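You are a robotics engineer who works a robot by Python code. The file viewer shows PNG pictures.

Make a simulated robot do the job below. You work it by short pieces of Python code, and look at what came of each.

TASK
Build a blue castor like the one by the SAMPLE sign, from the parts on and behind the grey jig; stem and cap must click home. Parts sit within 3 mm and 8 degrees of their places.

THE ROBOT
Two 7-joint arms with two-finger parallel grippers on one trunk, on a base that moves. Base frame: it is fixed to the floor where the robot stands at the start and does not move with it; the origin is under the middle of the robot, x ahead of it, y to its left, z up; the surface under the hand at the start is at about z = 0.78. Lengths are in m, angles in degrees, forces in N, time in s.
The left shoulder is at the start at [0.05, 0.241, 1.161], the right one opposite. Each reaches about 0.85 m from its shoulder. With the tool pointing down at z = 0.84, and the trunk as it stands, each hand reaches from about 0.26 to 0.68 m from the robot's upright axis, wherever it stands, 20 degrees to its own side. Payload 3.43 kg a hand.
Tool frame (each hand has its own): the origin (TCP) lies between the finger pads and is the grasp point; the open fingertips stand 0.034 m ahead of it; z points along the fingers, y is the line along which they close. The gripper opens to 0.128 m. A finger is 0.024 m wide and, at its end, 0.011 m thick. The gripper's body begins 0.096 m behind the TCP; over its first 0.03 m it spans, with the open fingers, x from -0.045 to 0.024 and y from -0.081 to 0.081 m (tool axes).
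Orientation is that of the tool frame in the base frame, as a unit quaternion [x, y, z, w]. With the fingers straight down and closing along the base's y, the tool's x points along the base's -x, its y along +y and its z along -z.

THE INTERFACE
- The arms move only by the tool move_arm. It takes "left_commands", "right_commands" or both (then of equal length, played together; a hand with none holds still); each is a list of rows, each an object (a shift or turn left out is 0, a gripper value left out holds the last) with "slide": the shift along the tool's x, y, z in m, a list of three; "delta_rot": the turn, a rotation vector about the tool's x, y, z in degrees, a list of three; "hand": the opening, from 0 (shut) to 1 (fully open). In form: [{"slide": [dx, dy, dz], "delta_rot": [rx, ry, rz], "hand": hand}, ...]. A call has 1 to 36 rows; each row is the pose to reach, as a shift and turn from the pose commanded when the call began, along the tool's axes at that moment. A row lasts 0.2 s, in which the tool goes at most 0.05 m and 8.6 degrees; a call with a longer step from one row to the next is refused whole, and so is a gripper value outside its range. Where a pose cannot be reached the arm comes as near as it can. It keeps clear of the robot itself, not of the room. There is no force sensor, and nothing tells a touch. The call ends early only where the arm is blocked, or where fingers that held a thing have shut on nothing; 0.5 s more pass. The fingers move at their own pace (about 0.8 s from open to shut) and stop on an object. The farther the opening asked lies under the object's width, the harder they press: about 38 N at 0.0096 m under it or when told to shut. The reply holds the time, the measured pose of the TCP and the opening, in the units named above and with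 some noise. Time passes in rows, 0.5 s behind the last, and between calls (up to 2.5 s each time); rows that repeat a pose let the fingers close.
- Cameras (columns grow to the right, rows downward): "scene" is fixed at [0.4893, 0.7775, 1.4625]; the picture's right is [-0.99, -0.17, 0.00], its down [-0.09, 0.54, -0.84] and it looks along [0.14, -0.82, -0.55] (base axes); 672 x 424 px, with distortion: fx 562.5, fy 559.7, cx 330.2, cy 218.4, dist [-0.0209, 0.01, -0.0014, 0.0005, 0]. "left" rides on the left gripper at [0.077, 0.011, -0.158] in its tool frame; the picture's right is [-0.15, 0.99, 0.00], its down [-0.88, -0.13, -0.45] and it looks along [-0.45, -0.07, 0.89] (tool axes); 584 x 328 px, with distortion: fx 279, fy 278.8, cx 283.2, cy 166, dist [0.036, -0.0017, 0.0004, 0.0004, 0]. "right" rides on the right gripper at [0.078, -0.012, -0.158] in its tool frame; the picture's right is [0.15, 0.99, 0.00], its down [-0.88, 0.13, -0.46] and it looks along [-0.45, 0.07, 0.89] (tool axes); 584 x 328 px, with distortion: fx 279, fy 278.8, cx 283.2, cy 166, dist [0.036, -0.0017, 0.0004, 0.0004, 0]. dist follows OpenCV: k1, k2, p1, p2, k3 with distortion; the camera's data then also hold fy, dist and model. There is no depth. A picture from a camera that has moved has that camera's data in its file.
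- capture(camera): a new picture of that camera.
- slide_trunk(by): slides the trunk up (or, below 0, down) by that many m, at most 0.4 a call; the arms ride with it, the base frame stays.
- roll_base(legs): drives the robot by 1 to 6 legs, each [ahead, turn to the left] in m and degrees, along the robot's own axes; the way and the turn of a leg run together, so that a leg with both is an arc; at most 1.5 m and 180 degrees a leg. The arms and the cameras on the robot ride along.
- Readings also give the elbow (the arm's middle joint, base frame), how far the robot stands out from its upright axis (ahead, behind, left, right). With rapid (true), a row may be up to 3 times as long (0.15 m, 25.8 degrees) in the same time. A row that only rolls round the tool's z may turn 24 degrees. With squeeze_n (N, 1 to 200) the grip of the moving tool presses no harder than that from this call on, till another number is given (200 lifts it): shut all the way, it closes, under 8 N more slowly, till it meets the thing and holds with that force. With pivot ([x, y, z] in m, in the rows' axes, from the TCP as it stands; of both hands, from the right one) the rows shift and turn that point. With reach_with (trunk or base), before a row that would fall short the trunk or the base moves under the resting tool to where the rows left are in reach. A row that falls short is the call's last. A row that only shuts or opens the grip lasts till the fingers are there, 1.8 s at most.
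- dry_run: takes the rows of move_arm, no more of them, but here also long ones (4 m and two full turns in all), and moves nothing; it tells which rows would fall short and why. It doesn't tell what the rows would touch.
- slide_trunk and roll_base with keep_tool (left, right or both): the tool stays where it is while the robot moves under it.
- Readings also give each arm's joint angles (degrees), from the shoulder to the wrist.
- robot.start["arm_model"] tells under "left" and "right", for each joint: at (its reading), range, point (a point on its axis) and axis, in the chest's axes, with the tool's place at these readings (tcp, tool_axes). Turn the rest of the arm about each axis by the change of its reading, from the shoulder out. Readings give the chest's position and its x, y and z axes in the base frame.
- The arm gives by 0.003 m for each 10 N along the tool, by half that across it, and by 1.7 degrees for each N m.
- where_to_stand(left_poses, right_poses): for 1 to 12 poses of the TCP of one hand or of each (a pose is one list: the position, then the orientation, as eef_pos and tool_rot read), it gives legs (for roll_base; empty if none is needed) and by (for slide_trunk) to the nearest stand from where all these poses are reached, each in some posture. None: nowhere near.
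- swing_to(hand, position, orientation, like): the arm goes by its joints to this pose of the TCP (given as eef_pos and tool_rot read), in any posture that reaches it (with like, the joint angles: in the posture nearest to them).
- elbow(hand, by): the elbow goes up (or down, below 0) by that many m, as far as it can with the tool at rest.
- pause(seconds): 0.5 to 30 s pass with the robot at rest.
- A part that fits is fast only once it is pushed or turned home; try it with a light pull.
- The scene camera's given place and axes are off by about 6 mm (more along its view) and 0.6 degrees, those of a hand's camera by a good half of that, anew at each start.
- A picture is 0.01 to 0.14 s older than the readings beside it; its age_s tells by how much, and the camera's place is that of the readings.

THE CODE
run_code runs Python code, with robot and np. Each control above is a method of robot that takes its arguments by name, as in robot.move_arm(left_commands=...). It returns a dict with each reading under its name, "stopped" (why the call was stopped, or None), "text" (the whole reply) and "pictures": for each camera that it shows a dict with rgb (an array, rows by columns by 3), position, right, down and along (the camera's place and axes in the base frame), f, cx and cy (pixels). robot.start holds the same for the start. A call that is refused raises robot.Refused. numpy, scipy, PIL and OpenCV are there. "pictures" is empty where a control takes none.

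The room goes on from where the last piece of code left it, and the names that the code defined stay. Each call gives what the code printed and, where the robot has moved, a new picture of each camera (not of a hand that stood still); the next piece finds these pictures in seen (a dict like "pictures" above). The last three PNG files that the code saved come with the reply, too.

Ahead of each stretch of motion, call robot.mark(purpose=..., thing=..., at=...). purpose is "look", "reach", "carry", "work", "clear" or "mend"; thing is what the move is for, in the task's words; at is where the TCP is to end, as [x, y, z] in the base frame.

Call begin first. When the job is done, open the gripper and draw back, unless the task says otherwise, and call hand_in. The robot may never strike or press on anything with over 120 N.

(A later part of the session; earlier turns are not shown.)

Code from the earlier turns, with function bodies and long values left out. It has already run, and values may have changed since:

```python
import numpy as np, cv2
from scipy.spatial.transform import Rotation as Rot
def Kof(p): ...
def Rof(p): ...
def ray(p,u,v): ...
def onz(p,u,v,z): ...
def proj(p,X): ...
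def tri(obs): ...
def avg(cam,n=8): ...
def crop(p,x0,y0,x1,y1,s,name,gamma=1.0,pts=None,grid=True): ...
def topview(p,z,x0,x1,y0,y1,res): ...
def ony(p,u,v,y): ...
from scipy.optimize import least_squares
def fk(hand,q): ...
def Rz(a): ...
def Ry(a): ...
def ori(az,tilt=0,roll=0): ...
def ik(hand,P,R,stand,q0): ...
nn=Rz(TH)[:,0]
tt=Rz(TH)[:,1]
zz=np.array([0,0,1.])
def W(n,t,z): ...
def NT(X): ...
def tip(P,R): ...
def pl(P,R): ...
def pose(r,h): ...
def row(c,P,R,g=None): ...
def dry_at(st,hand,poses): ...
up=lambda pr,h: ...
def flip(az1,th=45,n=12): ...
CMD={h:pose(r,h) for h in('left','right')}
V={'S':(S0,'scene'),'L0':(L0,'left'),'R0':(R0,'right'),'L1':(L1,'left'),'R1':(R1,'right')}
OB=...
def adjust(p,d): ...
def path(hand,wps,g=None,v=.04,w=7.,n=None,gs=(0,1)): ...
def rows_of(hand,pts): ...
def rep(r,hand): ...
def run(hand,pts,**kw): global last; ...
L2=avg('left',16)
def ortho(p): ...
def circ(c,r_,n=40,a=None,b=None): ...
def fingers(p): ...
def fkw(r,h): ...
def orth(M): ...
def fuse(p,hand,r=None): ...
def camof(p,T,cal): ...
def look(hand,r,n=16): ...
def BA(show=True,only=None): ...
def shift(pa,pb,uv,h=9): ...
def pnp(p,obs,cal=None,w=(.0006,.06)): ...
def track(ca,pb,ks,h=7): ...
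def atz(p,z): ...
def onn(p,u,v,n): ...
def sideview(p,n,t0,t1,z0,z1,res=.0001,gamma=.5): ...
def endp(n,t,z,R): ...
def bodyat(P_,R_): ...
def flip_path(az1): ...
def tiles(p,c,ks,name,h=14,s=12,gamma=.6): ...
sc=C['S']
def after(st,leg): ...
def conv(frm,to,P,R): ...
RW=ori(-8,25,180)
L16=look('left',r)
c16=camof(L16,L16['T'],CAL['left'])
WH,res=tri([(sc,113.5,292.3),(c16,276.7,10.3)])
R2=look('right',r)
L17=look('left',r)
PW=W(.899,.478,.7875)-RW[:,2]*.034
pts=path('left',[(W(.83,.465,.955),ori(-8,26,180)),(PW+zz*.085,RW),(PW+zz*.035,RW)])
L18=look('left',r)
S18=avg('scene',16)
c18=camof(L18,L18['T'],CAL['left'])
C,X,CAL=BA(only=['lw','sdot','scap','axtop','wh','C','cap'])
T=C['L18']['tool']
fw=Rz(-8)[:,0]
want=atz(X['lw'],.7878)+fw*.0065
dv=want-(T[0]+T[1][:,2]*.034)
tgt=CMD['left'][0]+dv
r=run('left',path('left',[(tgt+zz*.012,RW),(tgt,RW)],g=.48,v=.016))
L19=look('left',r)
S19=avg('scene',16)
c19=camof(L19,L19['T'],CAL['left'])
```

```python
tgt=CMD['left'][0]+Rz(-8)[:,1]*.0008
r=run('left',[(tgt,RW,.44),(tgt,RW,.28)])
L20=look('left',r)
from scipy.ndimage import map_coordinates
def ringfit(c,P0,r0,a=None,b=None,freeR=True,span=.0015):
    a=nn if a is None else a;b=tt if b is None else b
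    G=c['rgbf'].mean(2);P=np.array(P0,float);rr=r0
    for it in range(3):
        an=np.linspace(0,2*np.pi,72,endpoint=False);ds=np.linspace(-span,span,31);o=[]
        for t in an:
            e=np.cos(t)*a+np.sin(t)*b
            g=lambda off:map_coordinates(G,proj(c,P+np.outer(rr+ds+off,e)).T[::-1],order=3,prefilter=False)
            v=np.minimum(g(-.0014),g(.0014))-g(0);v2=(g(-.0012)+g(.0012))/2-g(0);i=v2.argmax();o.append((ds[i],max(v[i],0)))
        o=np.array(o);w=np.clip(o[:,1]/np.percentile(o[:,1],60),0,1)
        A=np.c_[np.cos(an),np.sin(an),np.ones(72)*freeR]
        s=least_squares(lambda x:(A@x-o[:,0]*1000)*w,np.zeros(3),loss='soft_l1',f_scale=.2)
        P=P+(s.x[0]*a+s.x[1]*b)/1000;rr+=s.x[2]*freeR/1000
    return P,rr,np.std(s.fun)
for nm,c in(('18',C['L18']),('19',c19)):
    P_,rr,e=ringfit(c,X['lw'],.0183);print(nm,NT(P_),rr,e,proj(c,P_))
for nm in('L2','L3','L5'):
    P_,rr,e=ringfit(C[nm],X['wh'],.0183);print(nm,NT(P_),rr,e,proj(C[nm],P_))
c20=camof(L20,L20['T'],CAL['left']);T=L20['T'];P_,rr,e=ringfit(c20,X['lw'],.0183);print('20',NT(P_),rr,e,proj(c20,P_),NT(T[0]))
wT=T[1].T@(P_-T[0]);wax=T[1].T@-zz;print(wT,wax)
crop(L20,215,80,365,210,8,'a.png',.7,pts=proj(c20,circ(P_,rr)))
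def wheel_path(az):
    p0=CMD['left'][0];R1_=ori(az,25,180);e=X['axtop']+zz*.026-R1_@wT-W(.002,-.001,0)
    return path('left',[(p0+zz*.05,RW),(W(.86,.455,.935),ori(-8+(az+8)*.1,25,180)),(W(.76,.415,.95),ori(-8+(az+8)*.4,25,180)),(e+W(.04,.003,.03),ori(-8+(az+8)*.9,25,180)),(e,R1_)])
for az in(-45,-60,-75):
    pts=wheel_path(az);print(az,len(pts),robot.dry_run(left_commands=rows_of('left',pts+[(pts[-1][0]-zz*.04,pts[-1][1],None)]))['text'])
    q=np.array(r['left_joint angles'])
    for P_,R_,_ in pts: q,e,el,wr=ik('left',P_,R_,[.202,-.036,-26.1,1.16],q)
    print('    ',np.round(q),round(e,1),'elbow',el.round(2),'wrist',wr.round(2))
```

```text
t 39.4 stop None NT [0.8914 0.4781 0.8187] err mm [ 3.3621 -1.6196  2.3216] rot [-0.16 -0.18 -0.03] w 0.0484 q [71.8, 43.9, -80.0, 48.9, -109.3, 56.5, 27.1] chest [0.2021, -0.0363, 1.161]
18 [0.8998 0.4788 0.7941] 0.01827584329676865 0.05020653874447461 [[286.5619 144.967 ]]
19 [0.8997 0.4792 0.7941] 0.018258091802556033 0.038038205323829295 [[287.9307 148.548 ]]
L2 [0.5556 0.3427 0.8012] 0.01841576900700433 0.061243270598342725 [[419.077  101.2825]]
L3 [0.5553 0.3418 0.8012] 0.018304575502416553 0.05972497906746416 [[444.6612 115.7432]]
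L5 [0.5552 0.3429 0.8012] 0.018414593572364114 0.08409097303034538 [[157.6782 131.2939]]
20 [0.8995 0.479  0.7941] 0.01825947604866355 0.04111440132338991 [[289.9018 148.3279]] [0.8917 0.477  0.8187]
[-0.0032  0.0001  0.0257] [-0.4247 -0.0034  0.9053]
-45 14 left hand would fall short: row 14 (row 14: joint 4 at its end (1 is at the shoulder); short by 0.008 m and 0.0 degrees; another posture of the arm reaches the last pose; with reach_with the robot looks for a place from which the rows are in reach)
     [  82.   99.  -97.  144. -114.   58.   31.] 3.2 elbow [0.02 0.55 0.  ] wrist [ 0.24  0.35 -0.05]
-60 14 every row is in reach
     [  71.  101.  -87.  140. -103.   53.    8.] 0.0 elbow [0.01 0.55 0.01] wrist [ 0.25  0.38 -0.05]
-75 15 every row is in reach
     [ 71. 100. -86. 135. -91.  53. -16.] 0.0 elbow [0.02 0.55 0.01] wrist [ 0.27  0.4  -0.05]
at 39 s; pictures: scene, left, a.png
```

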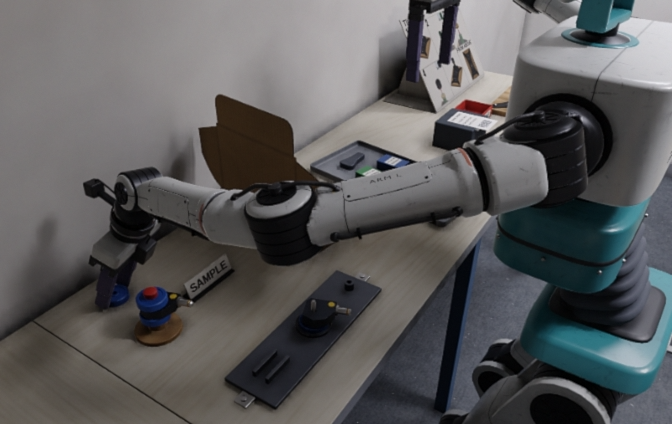

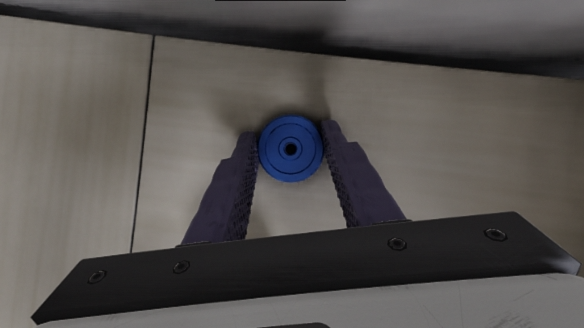

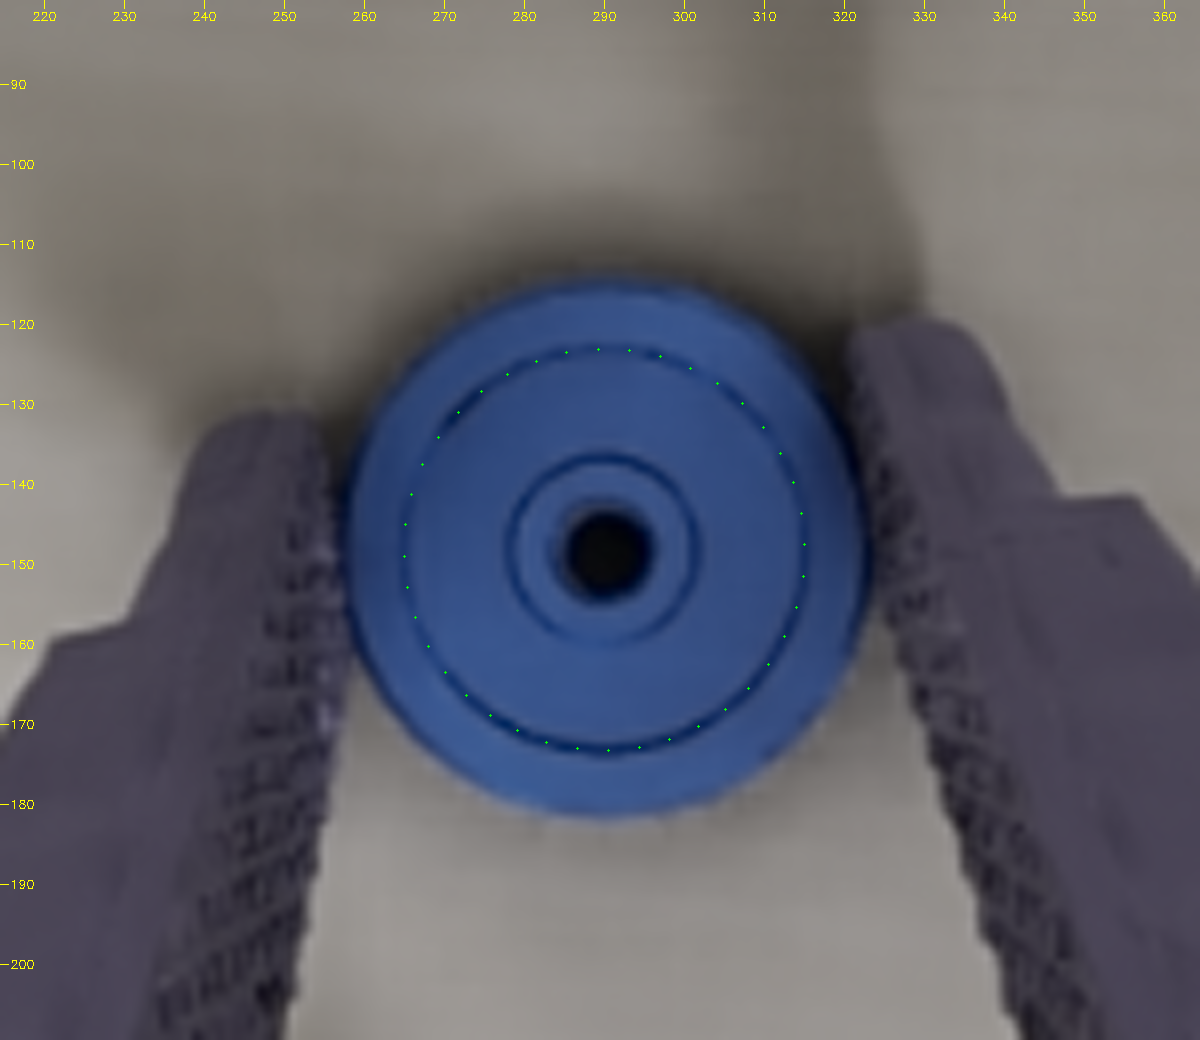

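```python
pts=wheel_path(-75)
robot.mark(purpose='carry',thing='second wheel',at=(pts[-1][0]-zz*.035).tolist())
r=run('left',pts)
L21=look('left',r);S21=avg('scene',16)
c21=camof(L21,L21['T'],CAL['left']);T=L21['T'];print('wheel top',NT(T[0]+T[1]@wT),'axis',NT(T[1]@wax))
crop(L21,215,80,365,210,8,'a.png',.7,pts=proj(c21,circ(X['axtop'],.003,12)))
crop(S21,275,255,365,345,11,'c.png',.5)
```

```text
t 42.9 stop None NT [0.551  0.348  0.8916] err mm [ 2.6276 -1.5406 -0.6905] rot [-0.09 -0.4  -0.21] w 0.0484 q [72.2, 100.1, -86.7, 134.6, -91.0, 53.1, -16.5] chest [0.2022, -0.0363, 1.1606]
wheel top [0.5564 0.3407 0.8681] axis [ 0.0082  0.0015 -1.    ]
at 43 s; pictures: scene, left, a.png, c.png
```

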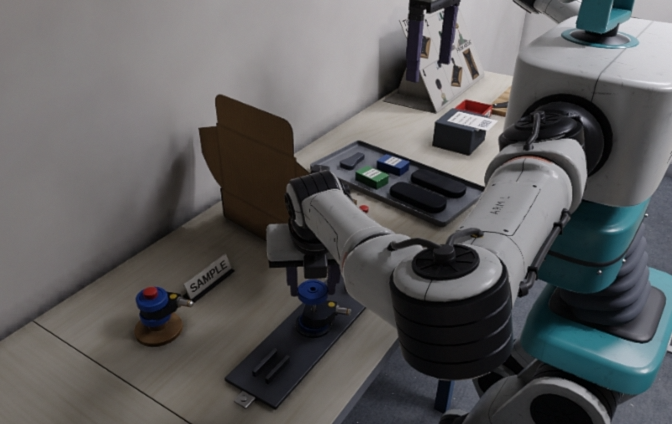

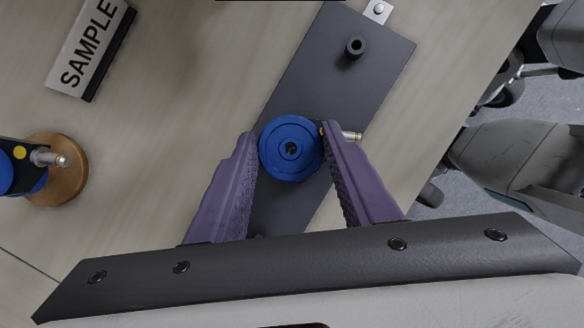

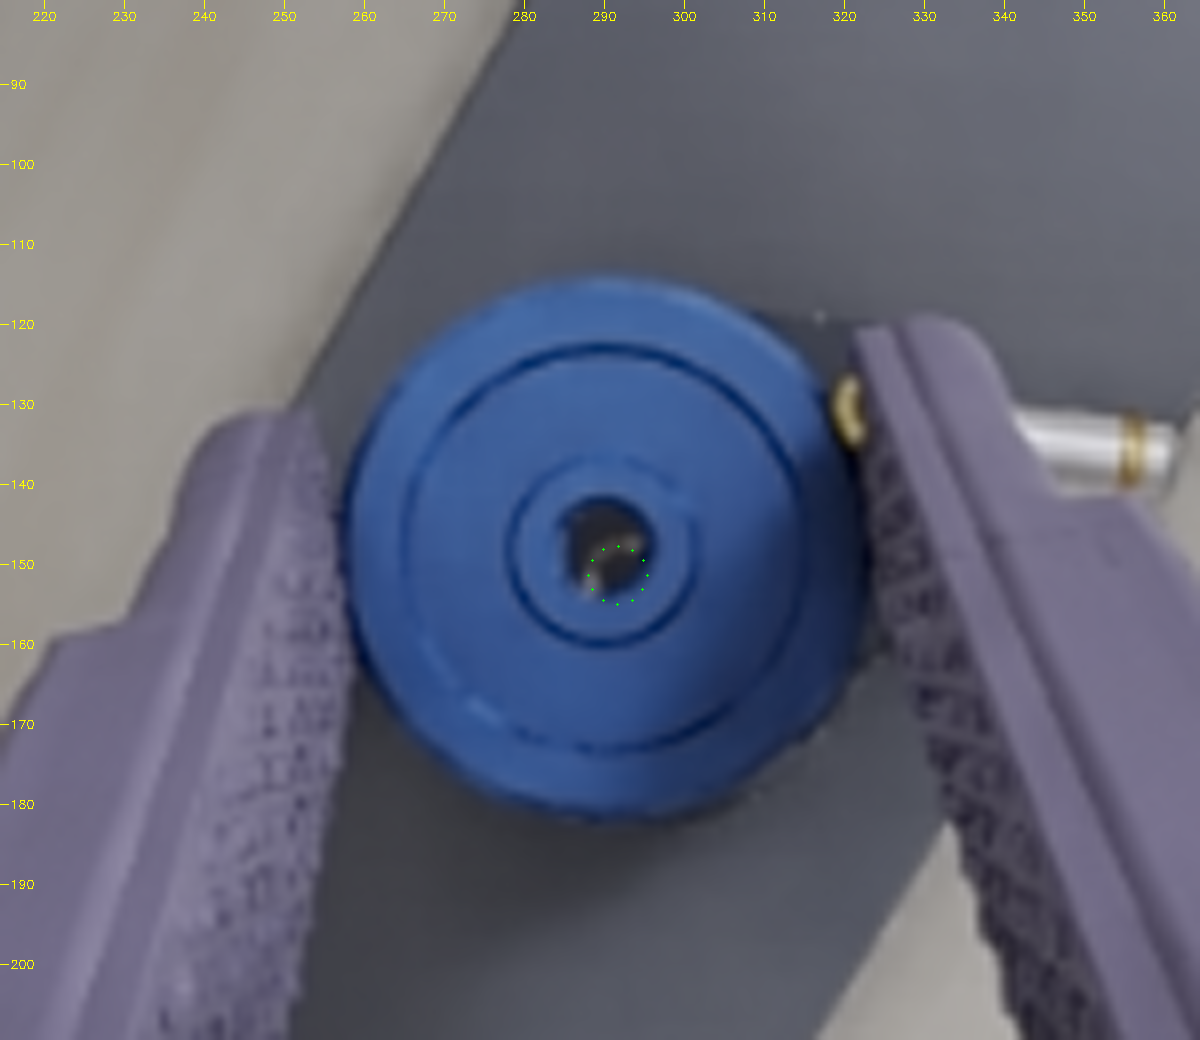

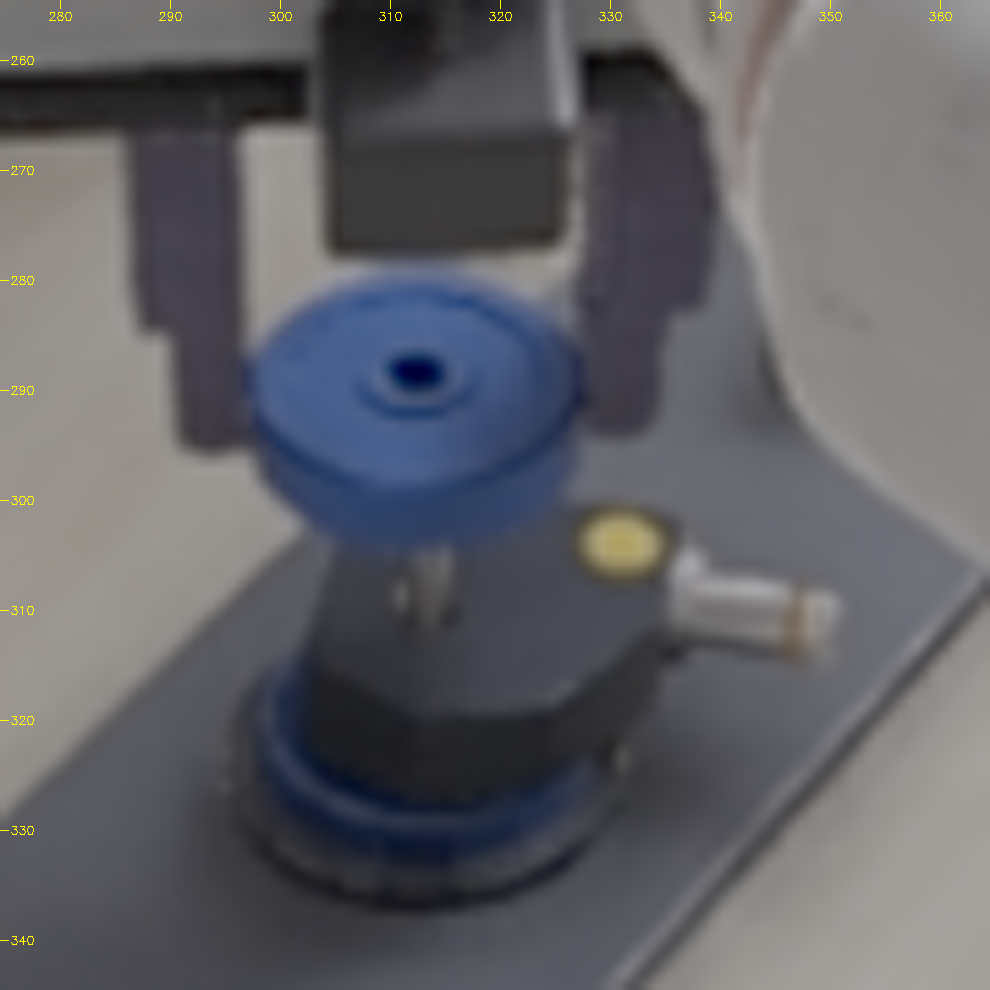

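```python
ob=track(C['L12'],L21,['holder']);ob.update(track(C['L3'],L21,['C','scr']));ob.update(track(C['L16'],L21,['sdot']));print(ob)
c21=pnp(L21,ob);T=c21['tool'];wt=T[0]+T[1]@wT
P_,rr,e=ringfit(c21,wt,.0183);print(NT(wt),NT(P_),rr,proj(c21,P_),proj(c21,X['axtop']),proj(c21,atz(P_,.8416)))
print('axle seen',NT(onz(c21,292.2,151.2,.8416)),'scene',proj(C['S'],P_))
crop(L21,275,135,305,165,30,'a.png',.55,pts=proj(c21,np.vstack([circ(X['axtop'],.003,24),circ(X['axtop'],.004,24)])))
```

```text
{'holder': (np.float64(356.23237953210435), np.float64(44.55492085240324)), 'C': (np.float64(416.1810694344971), np.float64(43.6618692028767)), 'scr': (np.float64(378.2841636931883), np.float64(7.561530917919894)), 'sdot': (np.float64(19.048902897236783), np.float64(151.87560163529344))}
pnp [0.5512 0.3473 0.8931] cmd-act [-2.8877  2.2143 -0.8154] res [-0.2 -0.1  0.   0.1  0.3  0.2 -0.1 -0. ]
[0.5562 0.3409 0.8685] [0.5562 0.3409 0.8685] 0.01823718617961435 [[289.9018 148.323 ]] [[291.7092 151.0832]] [[291.406  149.0963]]
axle seen [0.5548 0.3421 0.8416] scene [[312.4706 287.8485]]
at 43 s; pictures: a.png
```

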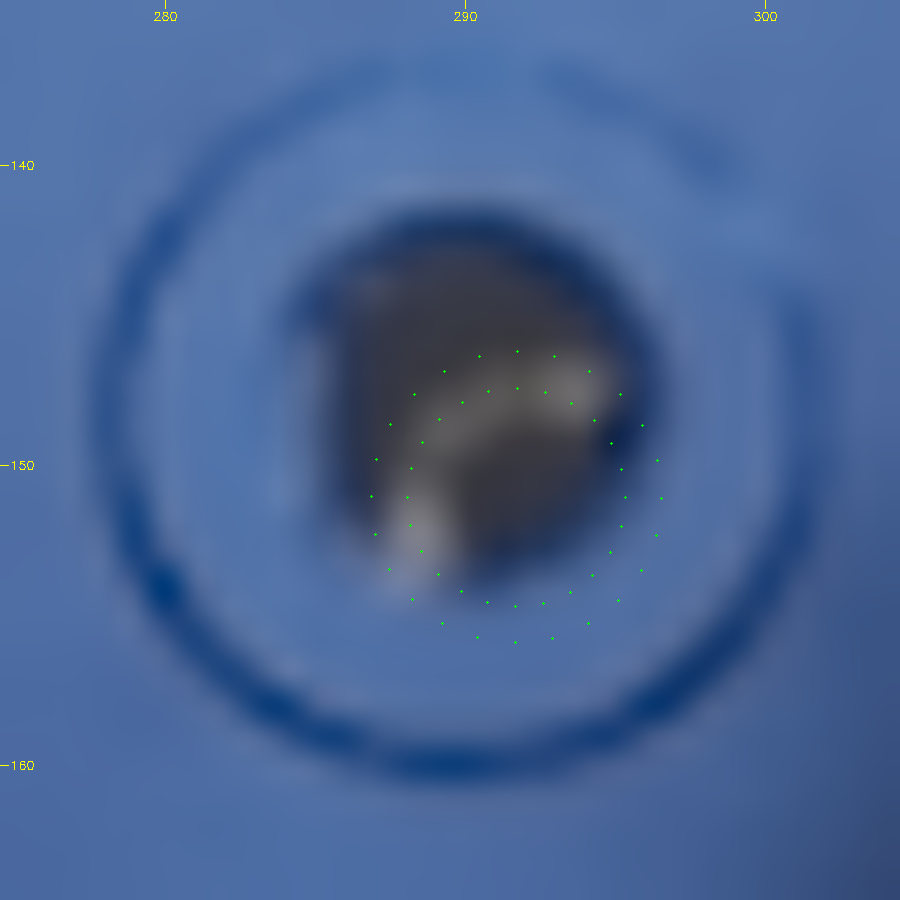

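```python
p0,R0_=CMD['left'];a_=T[1]@wax;dR=Rot.from_rotvec(np.cross(a_,-zz)).as_matrix();RP=dR@R0_
p1=p0+R0_@wT-RP@wT+W(-.0014,.0013,-.006)
r=run('left',[(p1-zz*d,RP,None) for d in(0,.004,.0075,.011)])
L22=look('left',r)
c22=pnp(L22,track(c21,L22,['holder','C']));T=c22['tool'];wt=T[0]+T[1]@wT
P_,rr,e=ringfit(c22,wt,.0183);print(NT(wt),NT(P_),rr,proj(c22,P_),NT(T[1]@wax))
crop(L22,275,135,305,165,30,'a.png',.55,pts=proj(c22,np.vstack([circ(X['axtop'],.003,24)])))
```

```text
t 44.0 stop None NT [0.5499 0.3497 0.8751] err mm [ 2.7612 -1.1609 -0.2195] rot [ 0.08 -0.06 -0.18] w 0.0484 q [70.3, 98.9, -88.3, 133.4, -93.0, 51.1, -16.5] chest [0.2021, -0.0362, 1.1606]
pnp [0.5508 0.3486 0.8755] cmd-act [-3.6495  2.2574 -0.2029] res [-0.2 -0.1  0.1 -0. ]
[0.5555 0.3423 0.8508] [0.5555 0.3423 0.8508] 0.018220874673357066 [[289.9344 148.33  ]] [-0.0044  0.0042 -1.    ]
at 44 s; pictures: scene, left, a.png
```

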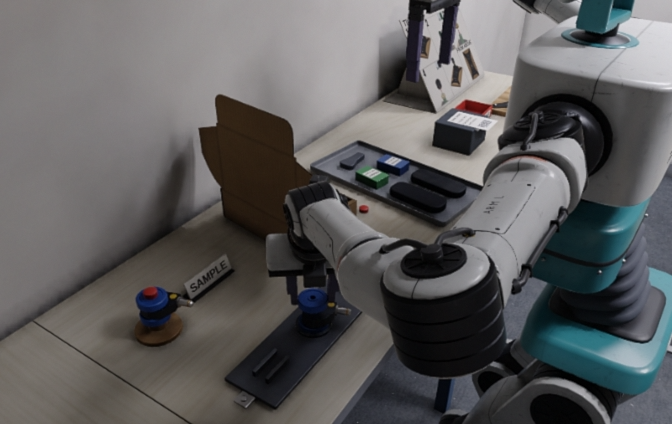

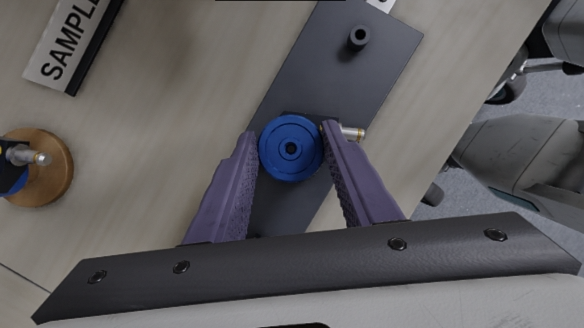

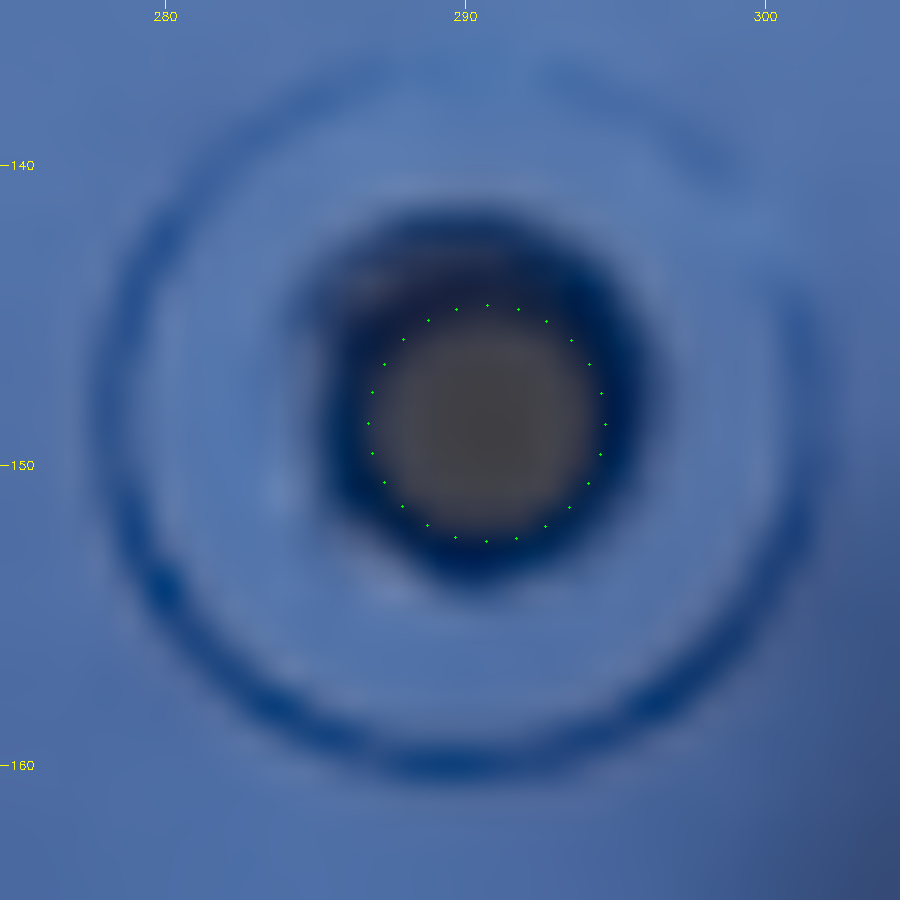

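```python
p2=CMD['left'][0]-nn*.0002
r=run('left',[(p2-zz*d,RP,None) for d in(.005,.011,.016,.0192)])
L23=look('left',r);S23=avg('scene',16)
c23=pnp(L23,track(c21,L23,['holder','C']));T=c23['tool'];wt=T[0]+T[1]@wT
P_,rr,e=ringfit(c23,wt,.0183);print(NT(wt),NT(P_),rr,proj(c23,P_),NT(T[1]@wax))
crop(L23,215,80,365,210,8,'a.png',.7)
crop(S23,275,255,365,345,11,'c.png',.5)
cR=camof(R2,R2['T'],CAL['right']);tiles(R2,cR,['cap','C','D','holder','scr'],'b.png',s=10)
```

```text
t 45.1 stop None NT [0.5504 0.3488 0.8581] err mm [ 3.4455 -2.0415  1.9805] rot [ 0.02 -0.28 -0.15] w 0.0484 q [68.2, 97.7, -90.1, 132.3, -95.6, 47.9, -16.1] chest [0.2017, -0.0363, 1.1606]
pnp [0.5509 0.3478 0.8587] cmd-act [-3.9405  3.0303 -2.5545] res [-0.2  0.1  0.3  0. ]
[0.5557 0.3415 0.834 ] [0.5557 0.3415 0.834 ] 0.018227987462278744 [[289.9113 148.3376]] [-0.0011  0.0021 -1.    ]
cap [340.94 119.48]
C [505.53  26.22]
D [477.45  91.58]
holder [519.44  63.73]
scr [482.48  59.77]
at 45 s; pictures: scene, left, a.png, c.png, b.png
```

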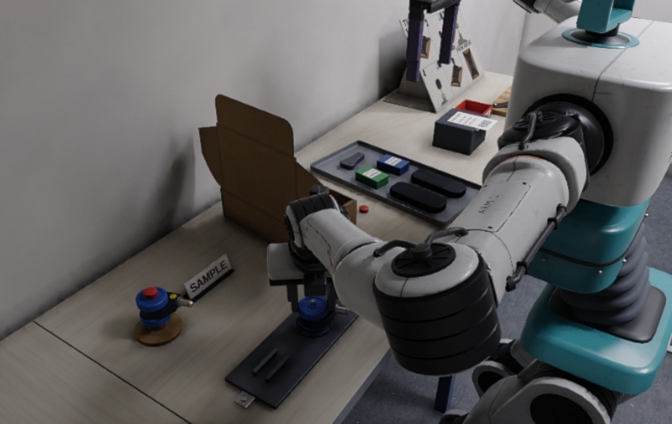

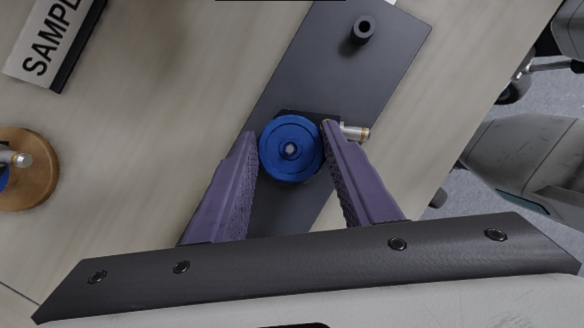

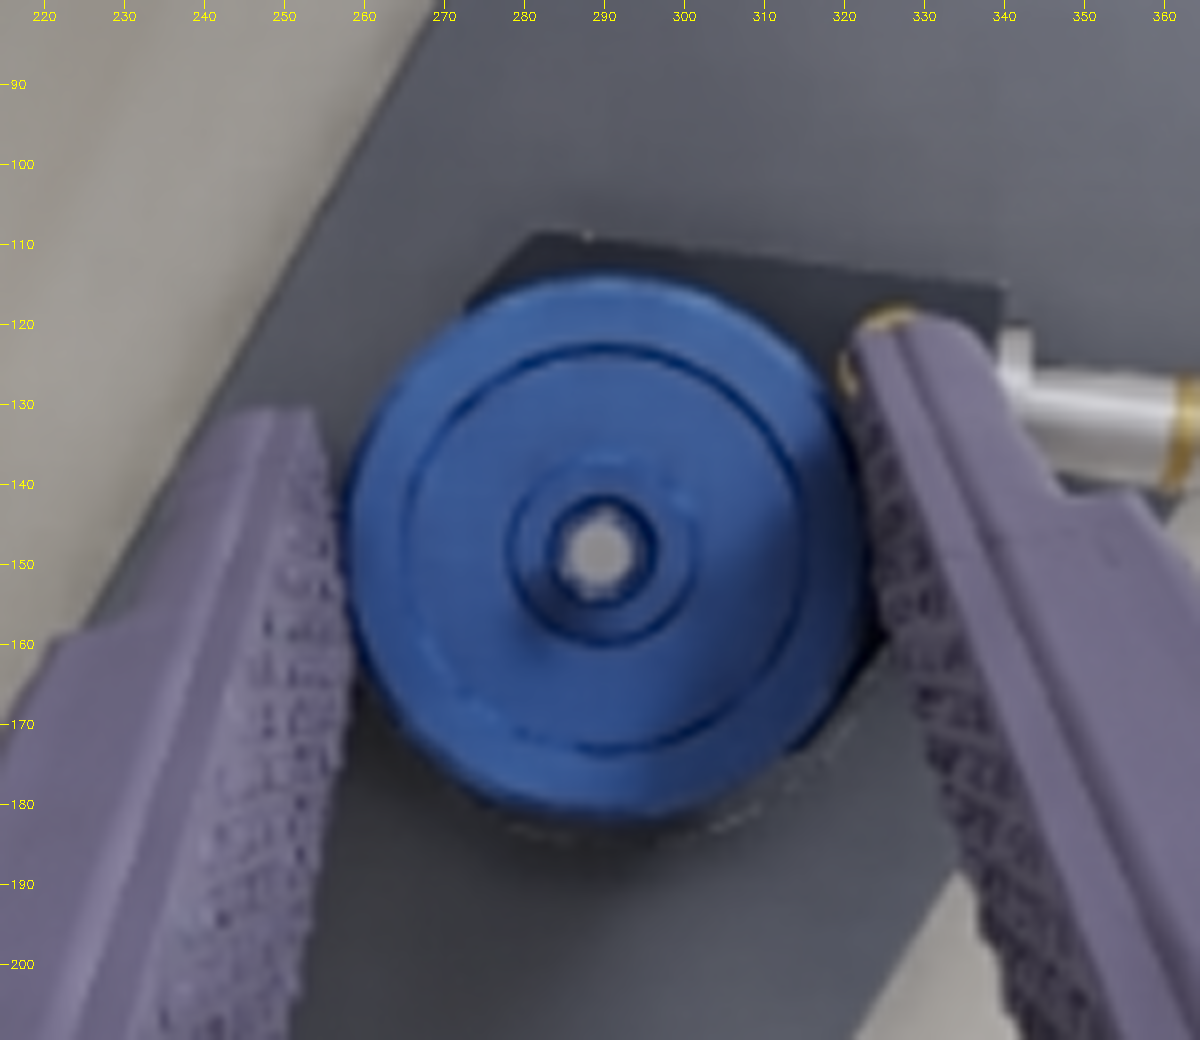

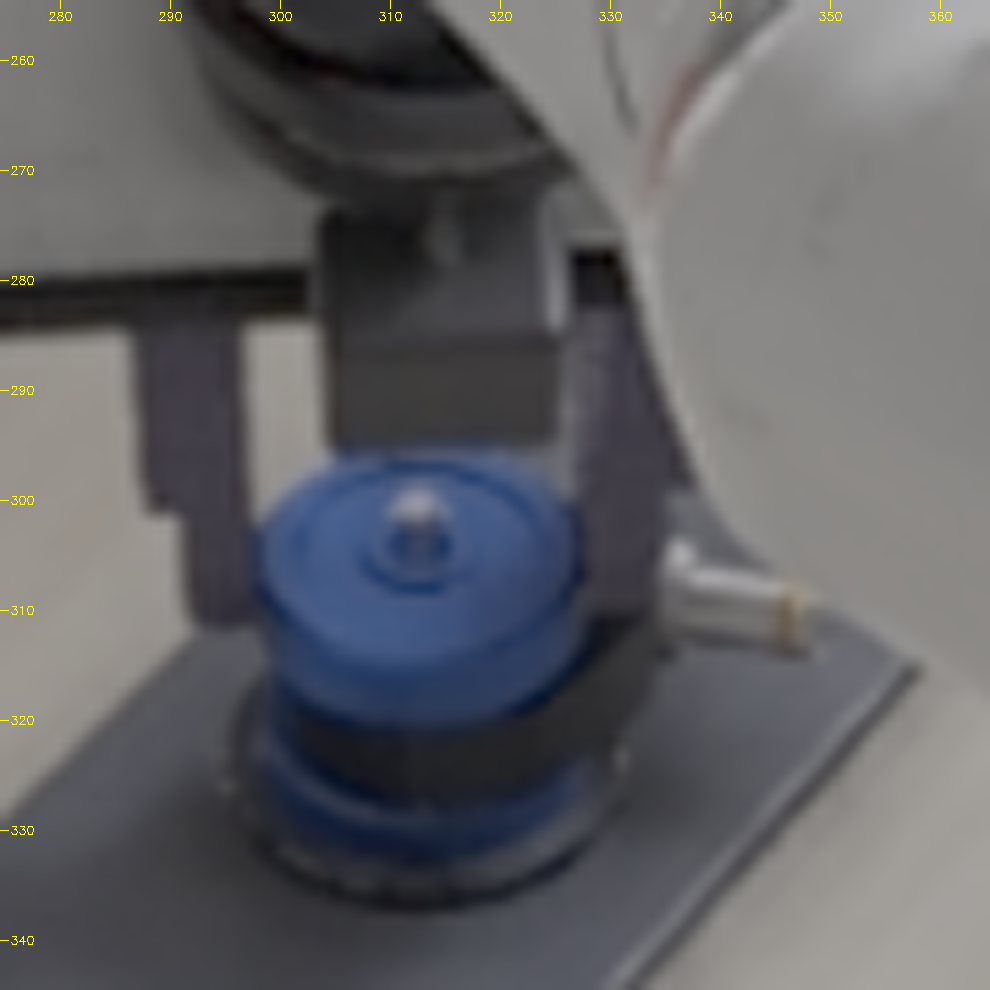

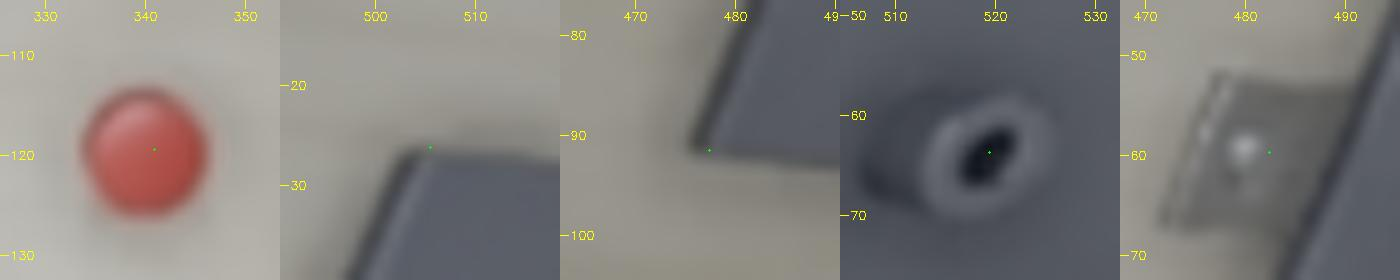

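```python
p0,RP=CMD['left'];rest=W(.52,.40,1.09)
robot.mark(purpose='clear',thing='second wheel',at=rest.tolist())
first=[(p0+zz*.0025,RP,None),(p0+zz*.0025,RP,.48)]
sv=CMD['left'];CMD['left']=(p0+zz*.0025,RP)
pts=path('left',[(p0+zz*.04,RP),(rest,RP)]);CMD['left']=sv
print(robot.dry_run(left_commands=rows_of('left',first+pts))['text'])
r=run('left',first+pts)
L24=look('left',r);S24=avg('scene',16);R3=look('right',r)
crop(S24,275,265,365,355,11,'c.png',.5)
V['R2']=(R2,'right');OB['R2']=dict(cap=(340.2,120.3),C=(505,26.5,.6),D=(477,92,.6),holder=(519.2,64.2))
V['R3']=(R3,'right');OB['R3']={k:shift(R2,R3,v,8)+tuple(v[2:]) for k,v in OB['R2'].items()}
OB['L2']['cap']=(96,236.5,1.)
C,X,CAL=BA(only=['cap','holder','axtop'])
tiles(L2,C['L2'],['cap'],'b.png',h=20,s=12)
crop(R3,290,70,440,190,7,'a.png',.7)
for uv in[(340,10),(280,212)]: print('tray',NT(onz(C['R3'],*uv,.795)))
for uv in[(384,112),(338,220)]: print('box',NT(onz(C['R3'],*uv,.781)))
```

```text
every row is in reach
t 47.8 stop None NT [0.5215 0.3987 1.0898] err mm [ 1.5006 -1.3313 -0.2   ] rot [-0.08 -0.25 -0.17] w 0.0614 q [89.4, 105.0, -58.1, 126.1, -60.3, 91.5, -21.2] chest [0.2022, -0.0354, 1.1611]
scene [-6.056  -1.5212 -1.2697] [ 0.0104 -0.1187 -0.1288]
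left [-2.9131  0.4146 -2.9912] [-0.2133 -0.1867 -0.0773]
right [2.4763 4.6664 8.3496] [-0.0656  0.0988 -0.0035]
fing [-1.2513  0.8594 -0.8712] [-0.2  0.2  0.2  0.   0.8 -0.5  0.4 -1.1  0.3 -0.5  0.3 -0.2  0.5  0.3
  0.2  1.  -0.2 -0.5 -0.8 -0.5]
S [ 0. -0. -0. -0.  0.  0.] 
L0 [ 0.2  0.5 -0.   0.3 -0.1  0.3] [0.1914 0.2364 1.1037]
R0 [-0.3 -0.5 -0.  -0.3  0.2 -0.2] [0.441  0.0073 1.1191]
L1 [ 0.2 -0.1  0.3 -0.2 -0.3  0.2] [0.3486 0.2393 1.1046]
R1 [ 0.5  0.5  0.4  0.2 -0.4  0.1] [ 0.5542 -0.0307  1.1193]
L2 [ 0.2 -1.3 -0.  -0.2  0.1 -0.3] [0.5522 0.2244 0.892 ]
L3 [ 1.8 -0.7  0.9 -0.  -0.1 -0.3] [0.5551 0.2272 0.8404]
L4 [-0.5 -0.5  0.1 -0.1  0.  -0. ] [0.5555 0.2281 0.8416]
L5 [-0.9  0.7 -0.7  0.1  0.2  0.2] [0.5546 0.4754 0.9084]
L10 [ 0.1 -0.1 -0.6  0.  -0.1  0.1] [0.5356 0.4555 0.8319]
L12 [-1.3  1.7 -0.7  0.3  0.3  0.1] [0.5345 0.3261 0.8847]
L16 [ 0.4 -0.2  0.3 -0.1 -0.3 -0.1] [0.7021 0.4182 0.9859]
L17 [ 0.5 -0.3  0.2 -0.1 -0.3 -0.1] [0.7025 0.4173 0.9853]
L18 [-0.7  0.2 -0.   0.   0.1  0. ] [0.8888 0.4721 0.8555]
R2 [-0.4  0.5 -0.1  0.3  0.3  0.2] [ 0.5986 -0.1416  1.1192]
R3 [ 0.3 -0.1 -0.1 -0.1 -0.1 -0.3] [ 0.5987 -0.1411  1.1188]
axtop [0.5552 0.3422 0.8416] {'S': (0.2, 0.3), 'L1': (-0.1, 0.0), 'R1': (0.4, 0.3), 'L2': (0.2, 0.1), 'L3': (0.2, -0.0), 'L4': (0.2, -0.1), 'L5': (-0.0, -0.4), 'L10': (-0.5, -0.8)}
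cap [ 0.6733 -0.0271  0.7879] {'S': (-0.2, 0.1), 'R0': (-0.2, -0.1), 'R1': (-0.1, 0.2), 'L2': (0.2, 1.0), 'R2': (0.1, -0.3), 'R3': (0.0, -0.2)}
holder [0.5552 0.2277 0.8034] {'S': (0.2, 0.1), 'L5': (-0.1, 0.1), 'L12': (-0.1, -0.0), 'R2': (0.0, -0.1), 'R3': (-0.1, 0.1)}
cap [ 96.25 237.46]
tray [ 0.5053 -0.0618  0.795 ]
tray [ 0.8799 -0.1169  0.795 ]
box [0.6535 0.0494 0.781 ]
box [0.8997 0.0123 0.781 ]
at 48 s; pictures: scene, left, c.png, b.png, a.png
```

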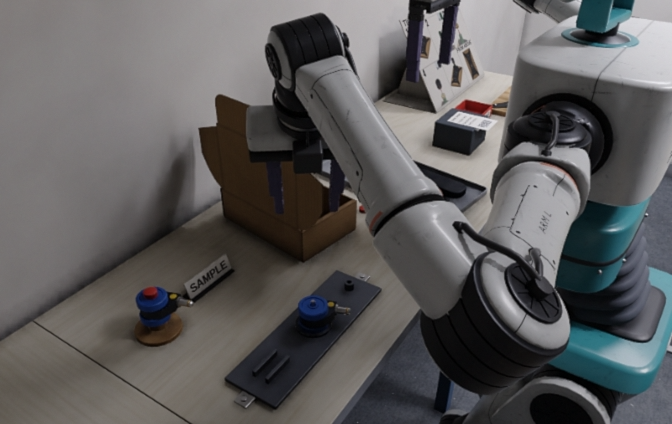

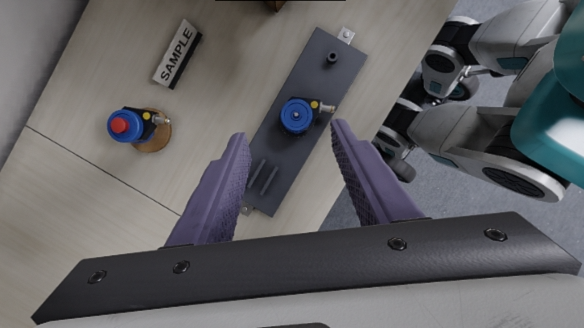

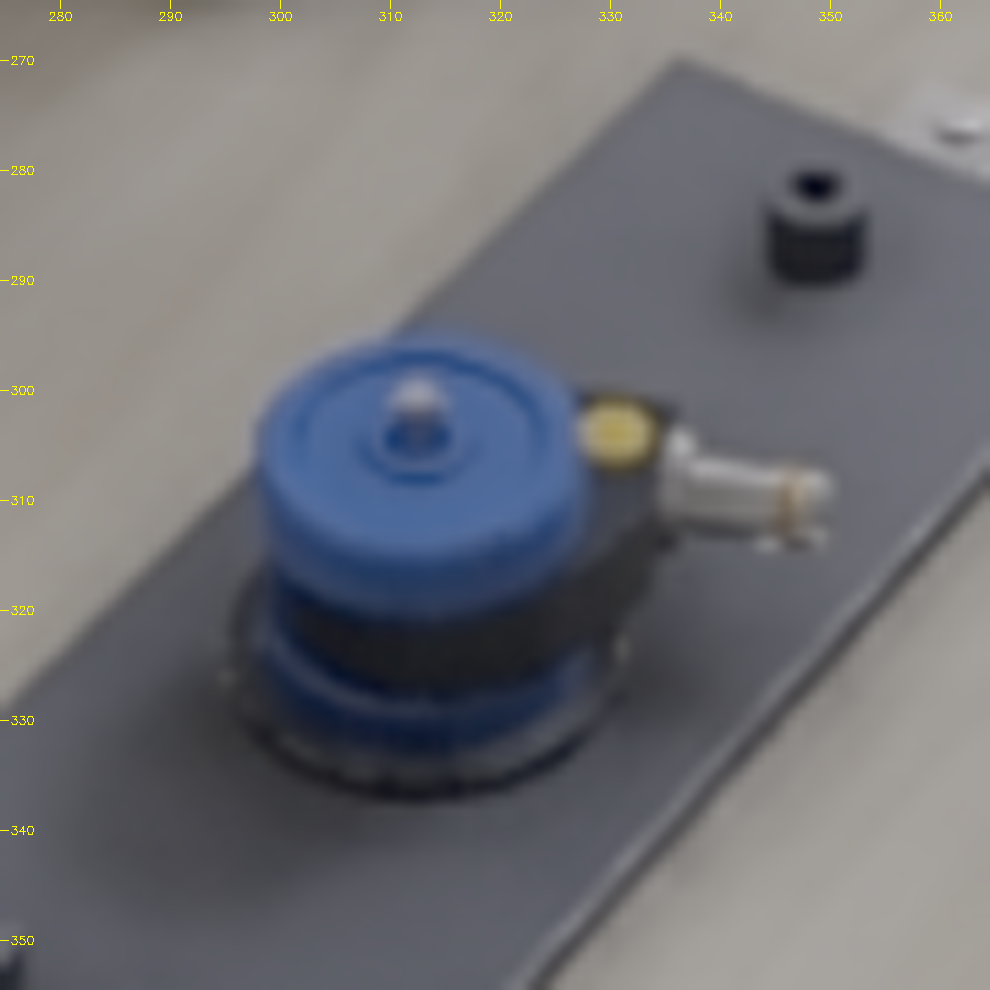

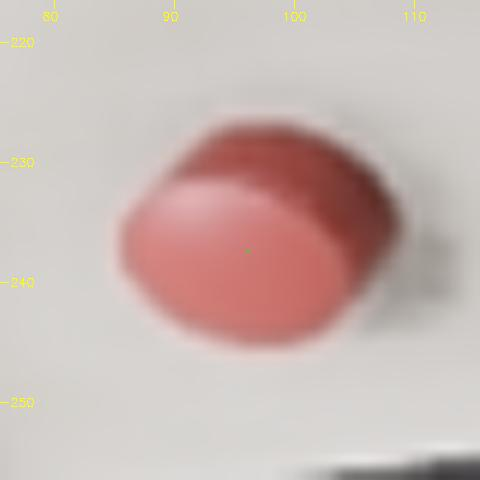

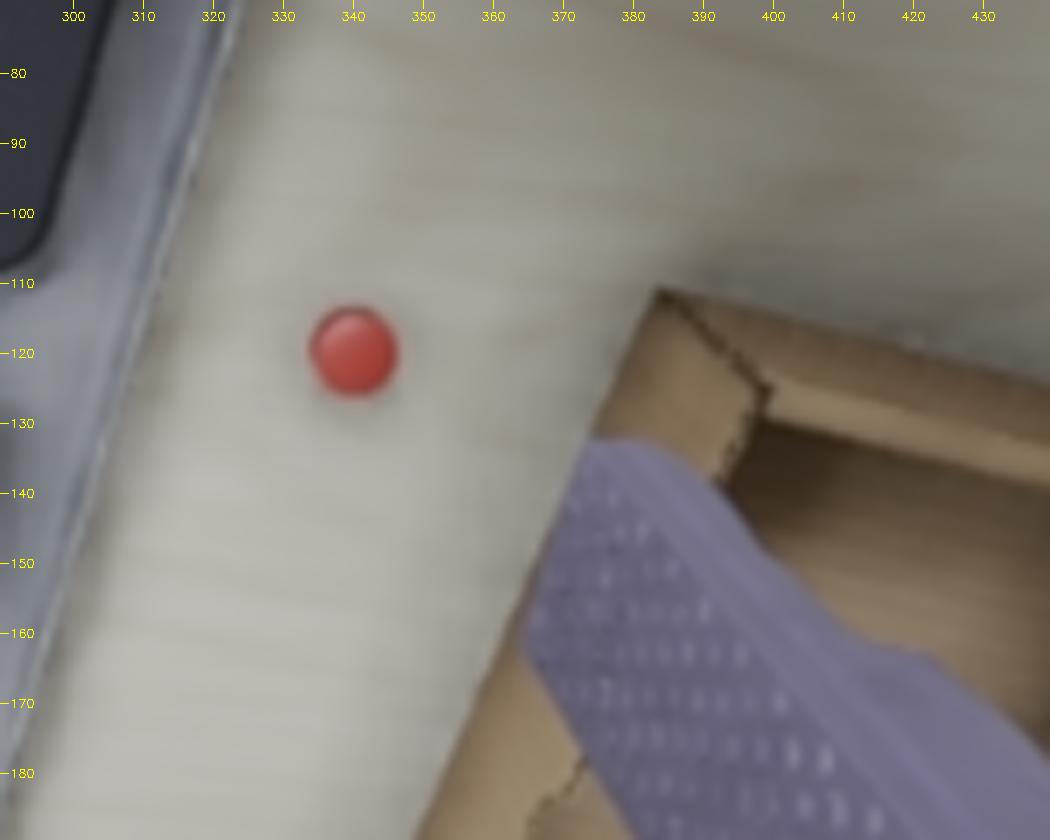

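```python
CMD['right']=(np.mean([R2['T'][0],R3['T'][0]],0),Rot.from_matrix([R2['T'][1],R3['T'][1]]).mean().as_matrix())
RC=ori(-26);PC=atz(X['cap'],.7825+.034)
pts=path('right',[(PC+W(-.012,-.018,.12),RC),(PC+zz*.035,RC)],g=.33)
print(len(pts),robot.dry_run(right_commands=rows_of('right',pts+[(PC,RC,None)]))['text'])
robot.mark(purpose='reach',thing='cap',at=PC.tolist())
r=run('right',pts)
R4=look('right',r);S25=avg('scene',16)
c4=camof(R4,R4['T'],CAL['right']);print(NT(R4['T'][0]))
crop(R4,215,70,345,190,9,'a.png',.7,pts=proj(c4,np.vstack([circ(atz(X['cap'],.79),.011,24),fingers(c4)])))
```

```text
10 every row is in reach
t 50.1 stop None NT [ 0.6742 -0.0276  0.8521] err mm [ 0.8875 -0.4626  0.6   ] rot [-0.02  0.11 -0.13] w 0.0422 q [86.1, 17.4, -98.0, 85.4, -92.8, 80.8, -111.6] chest [0.2022, -0.0354, 1.1609]
[ 0.6738 -0.0266  0.8521]
at 50 s; pictures: scene, right, a.png
```

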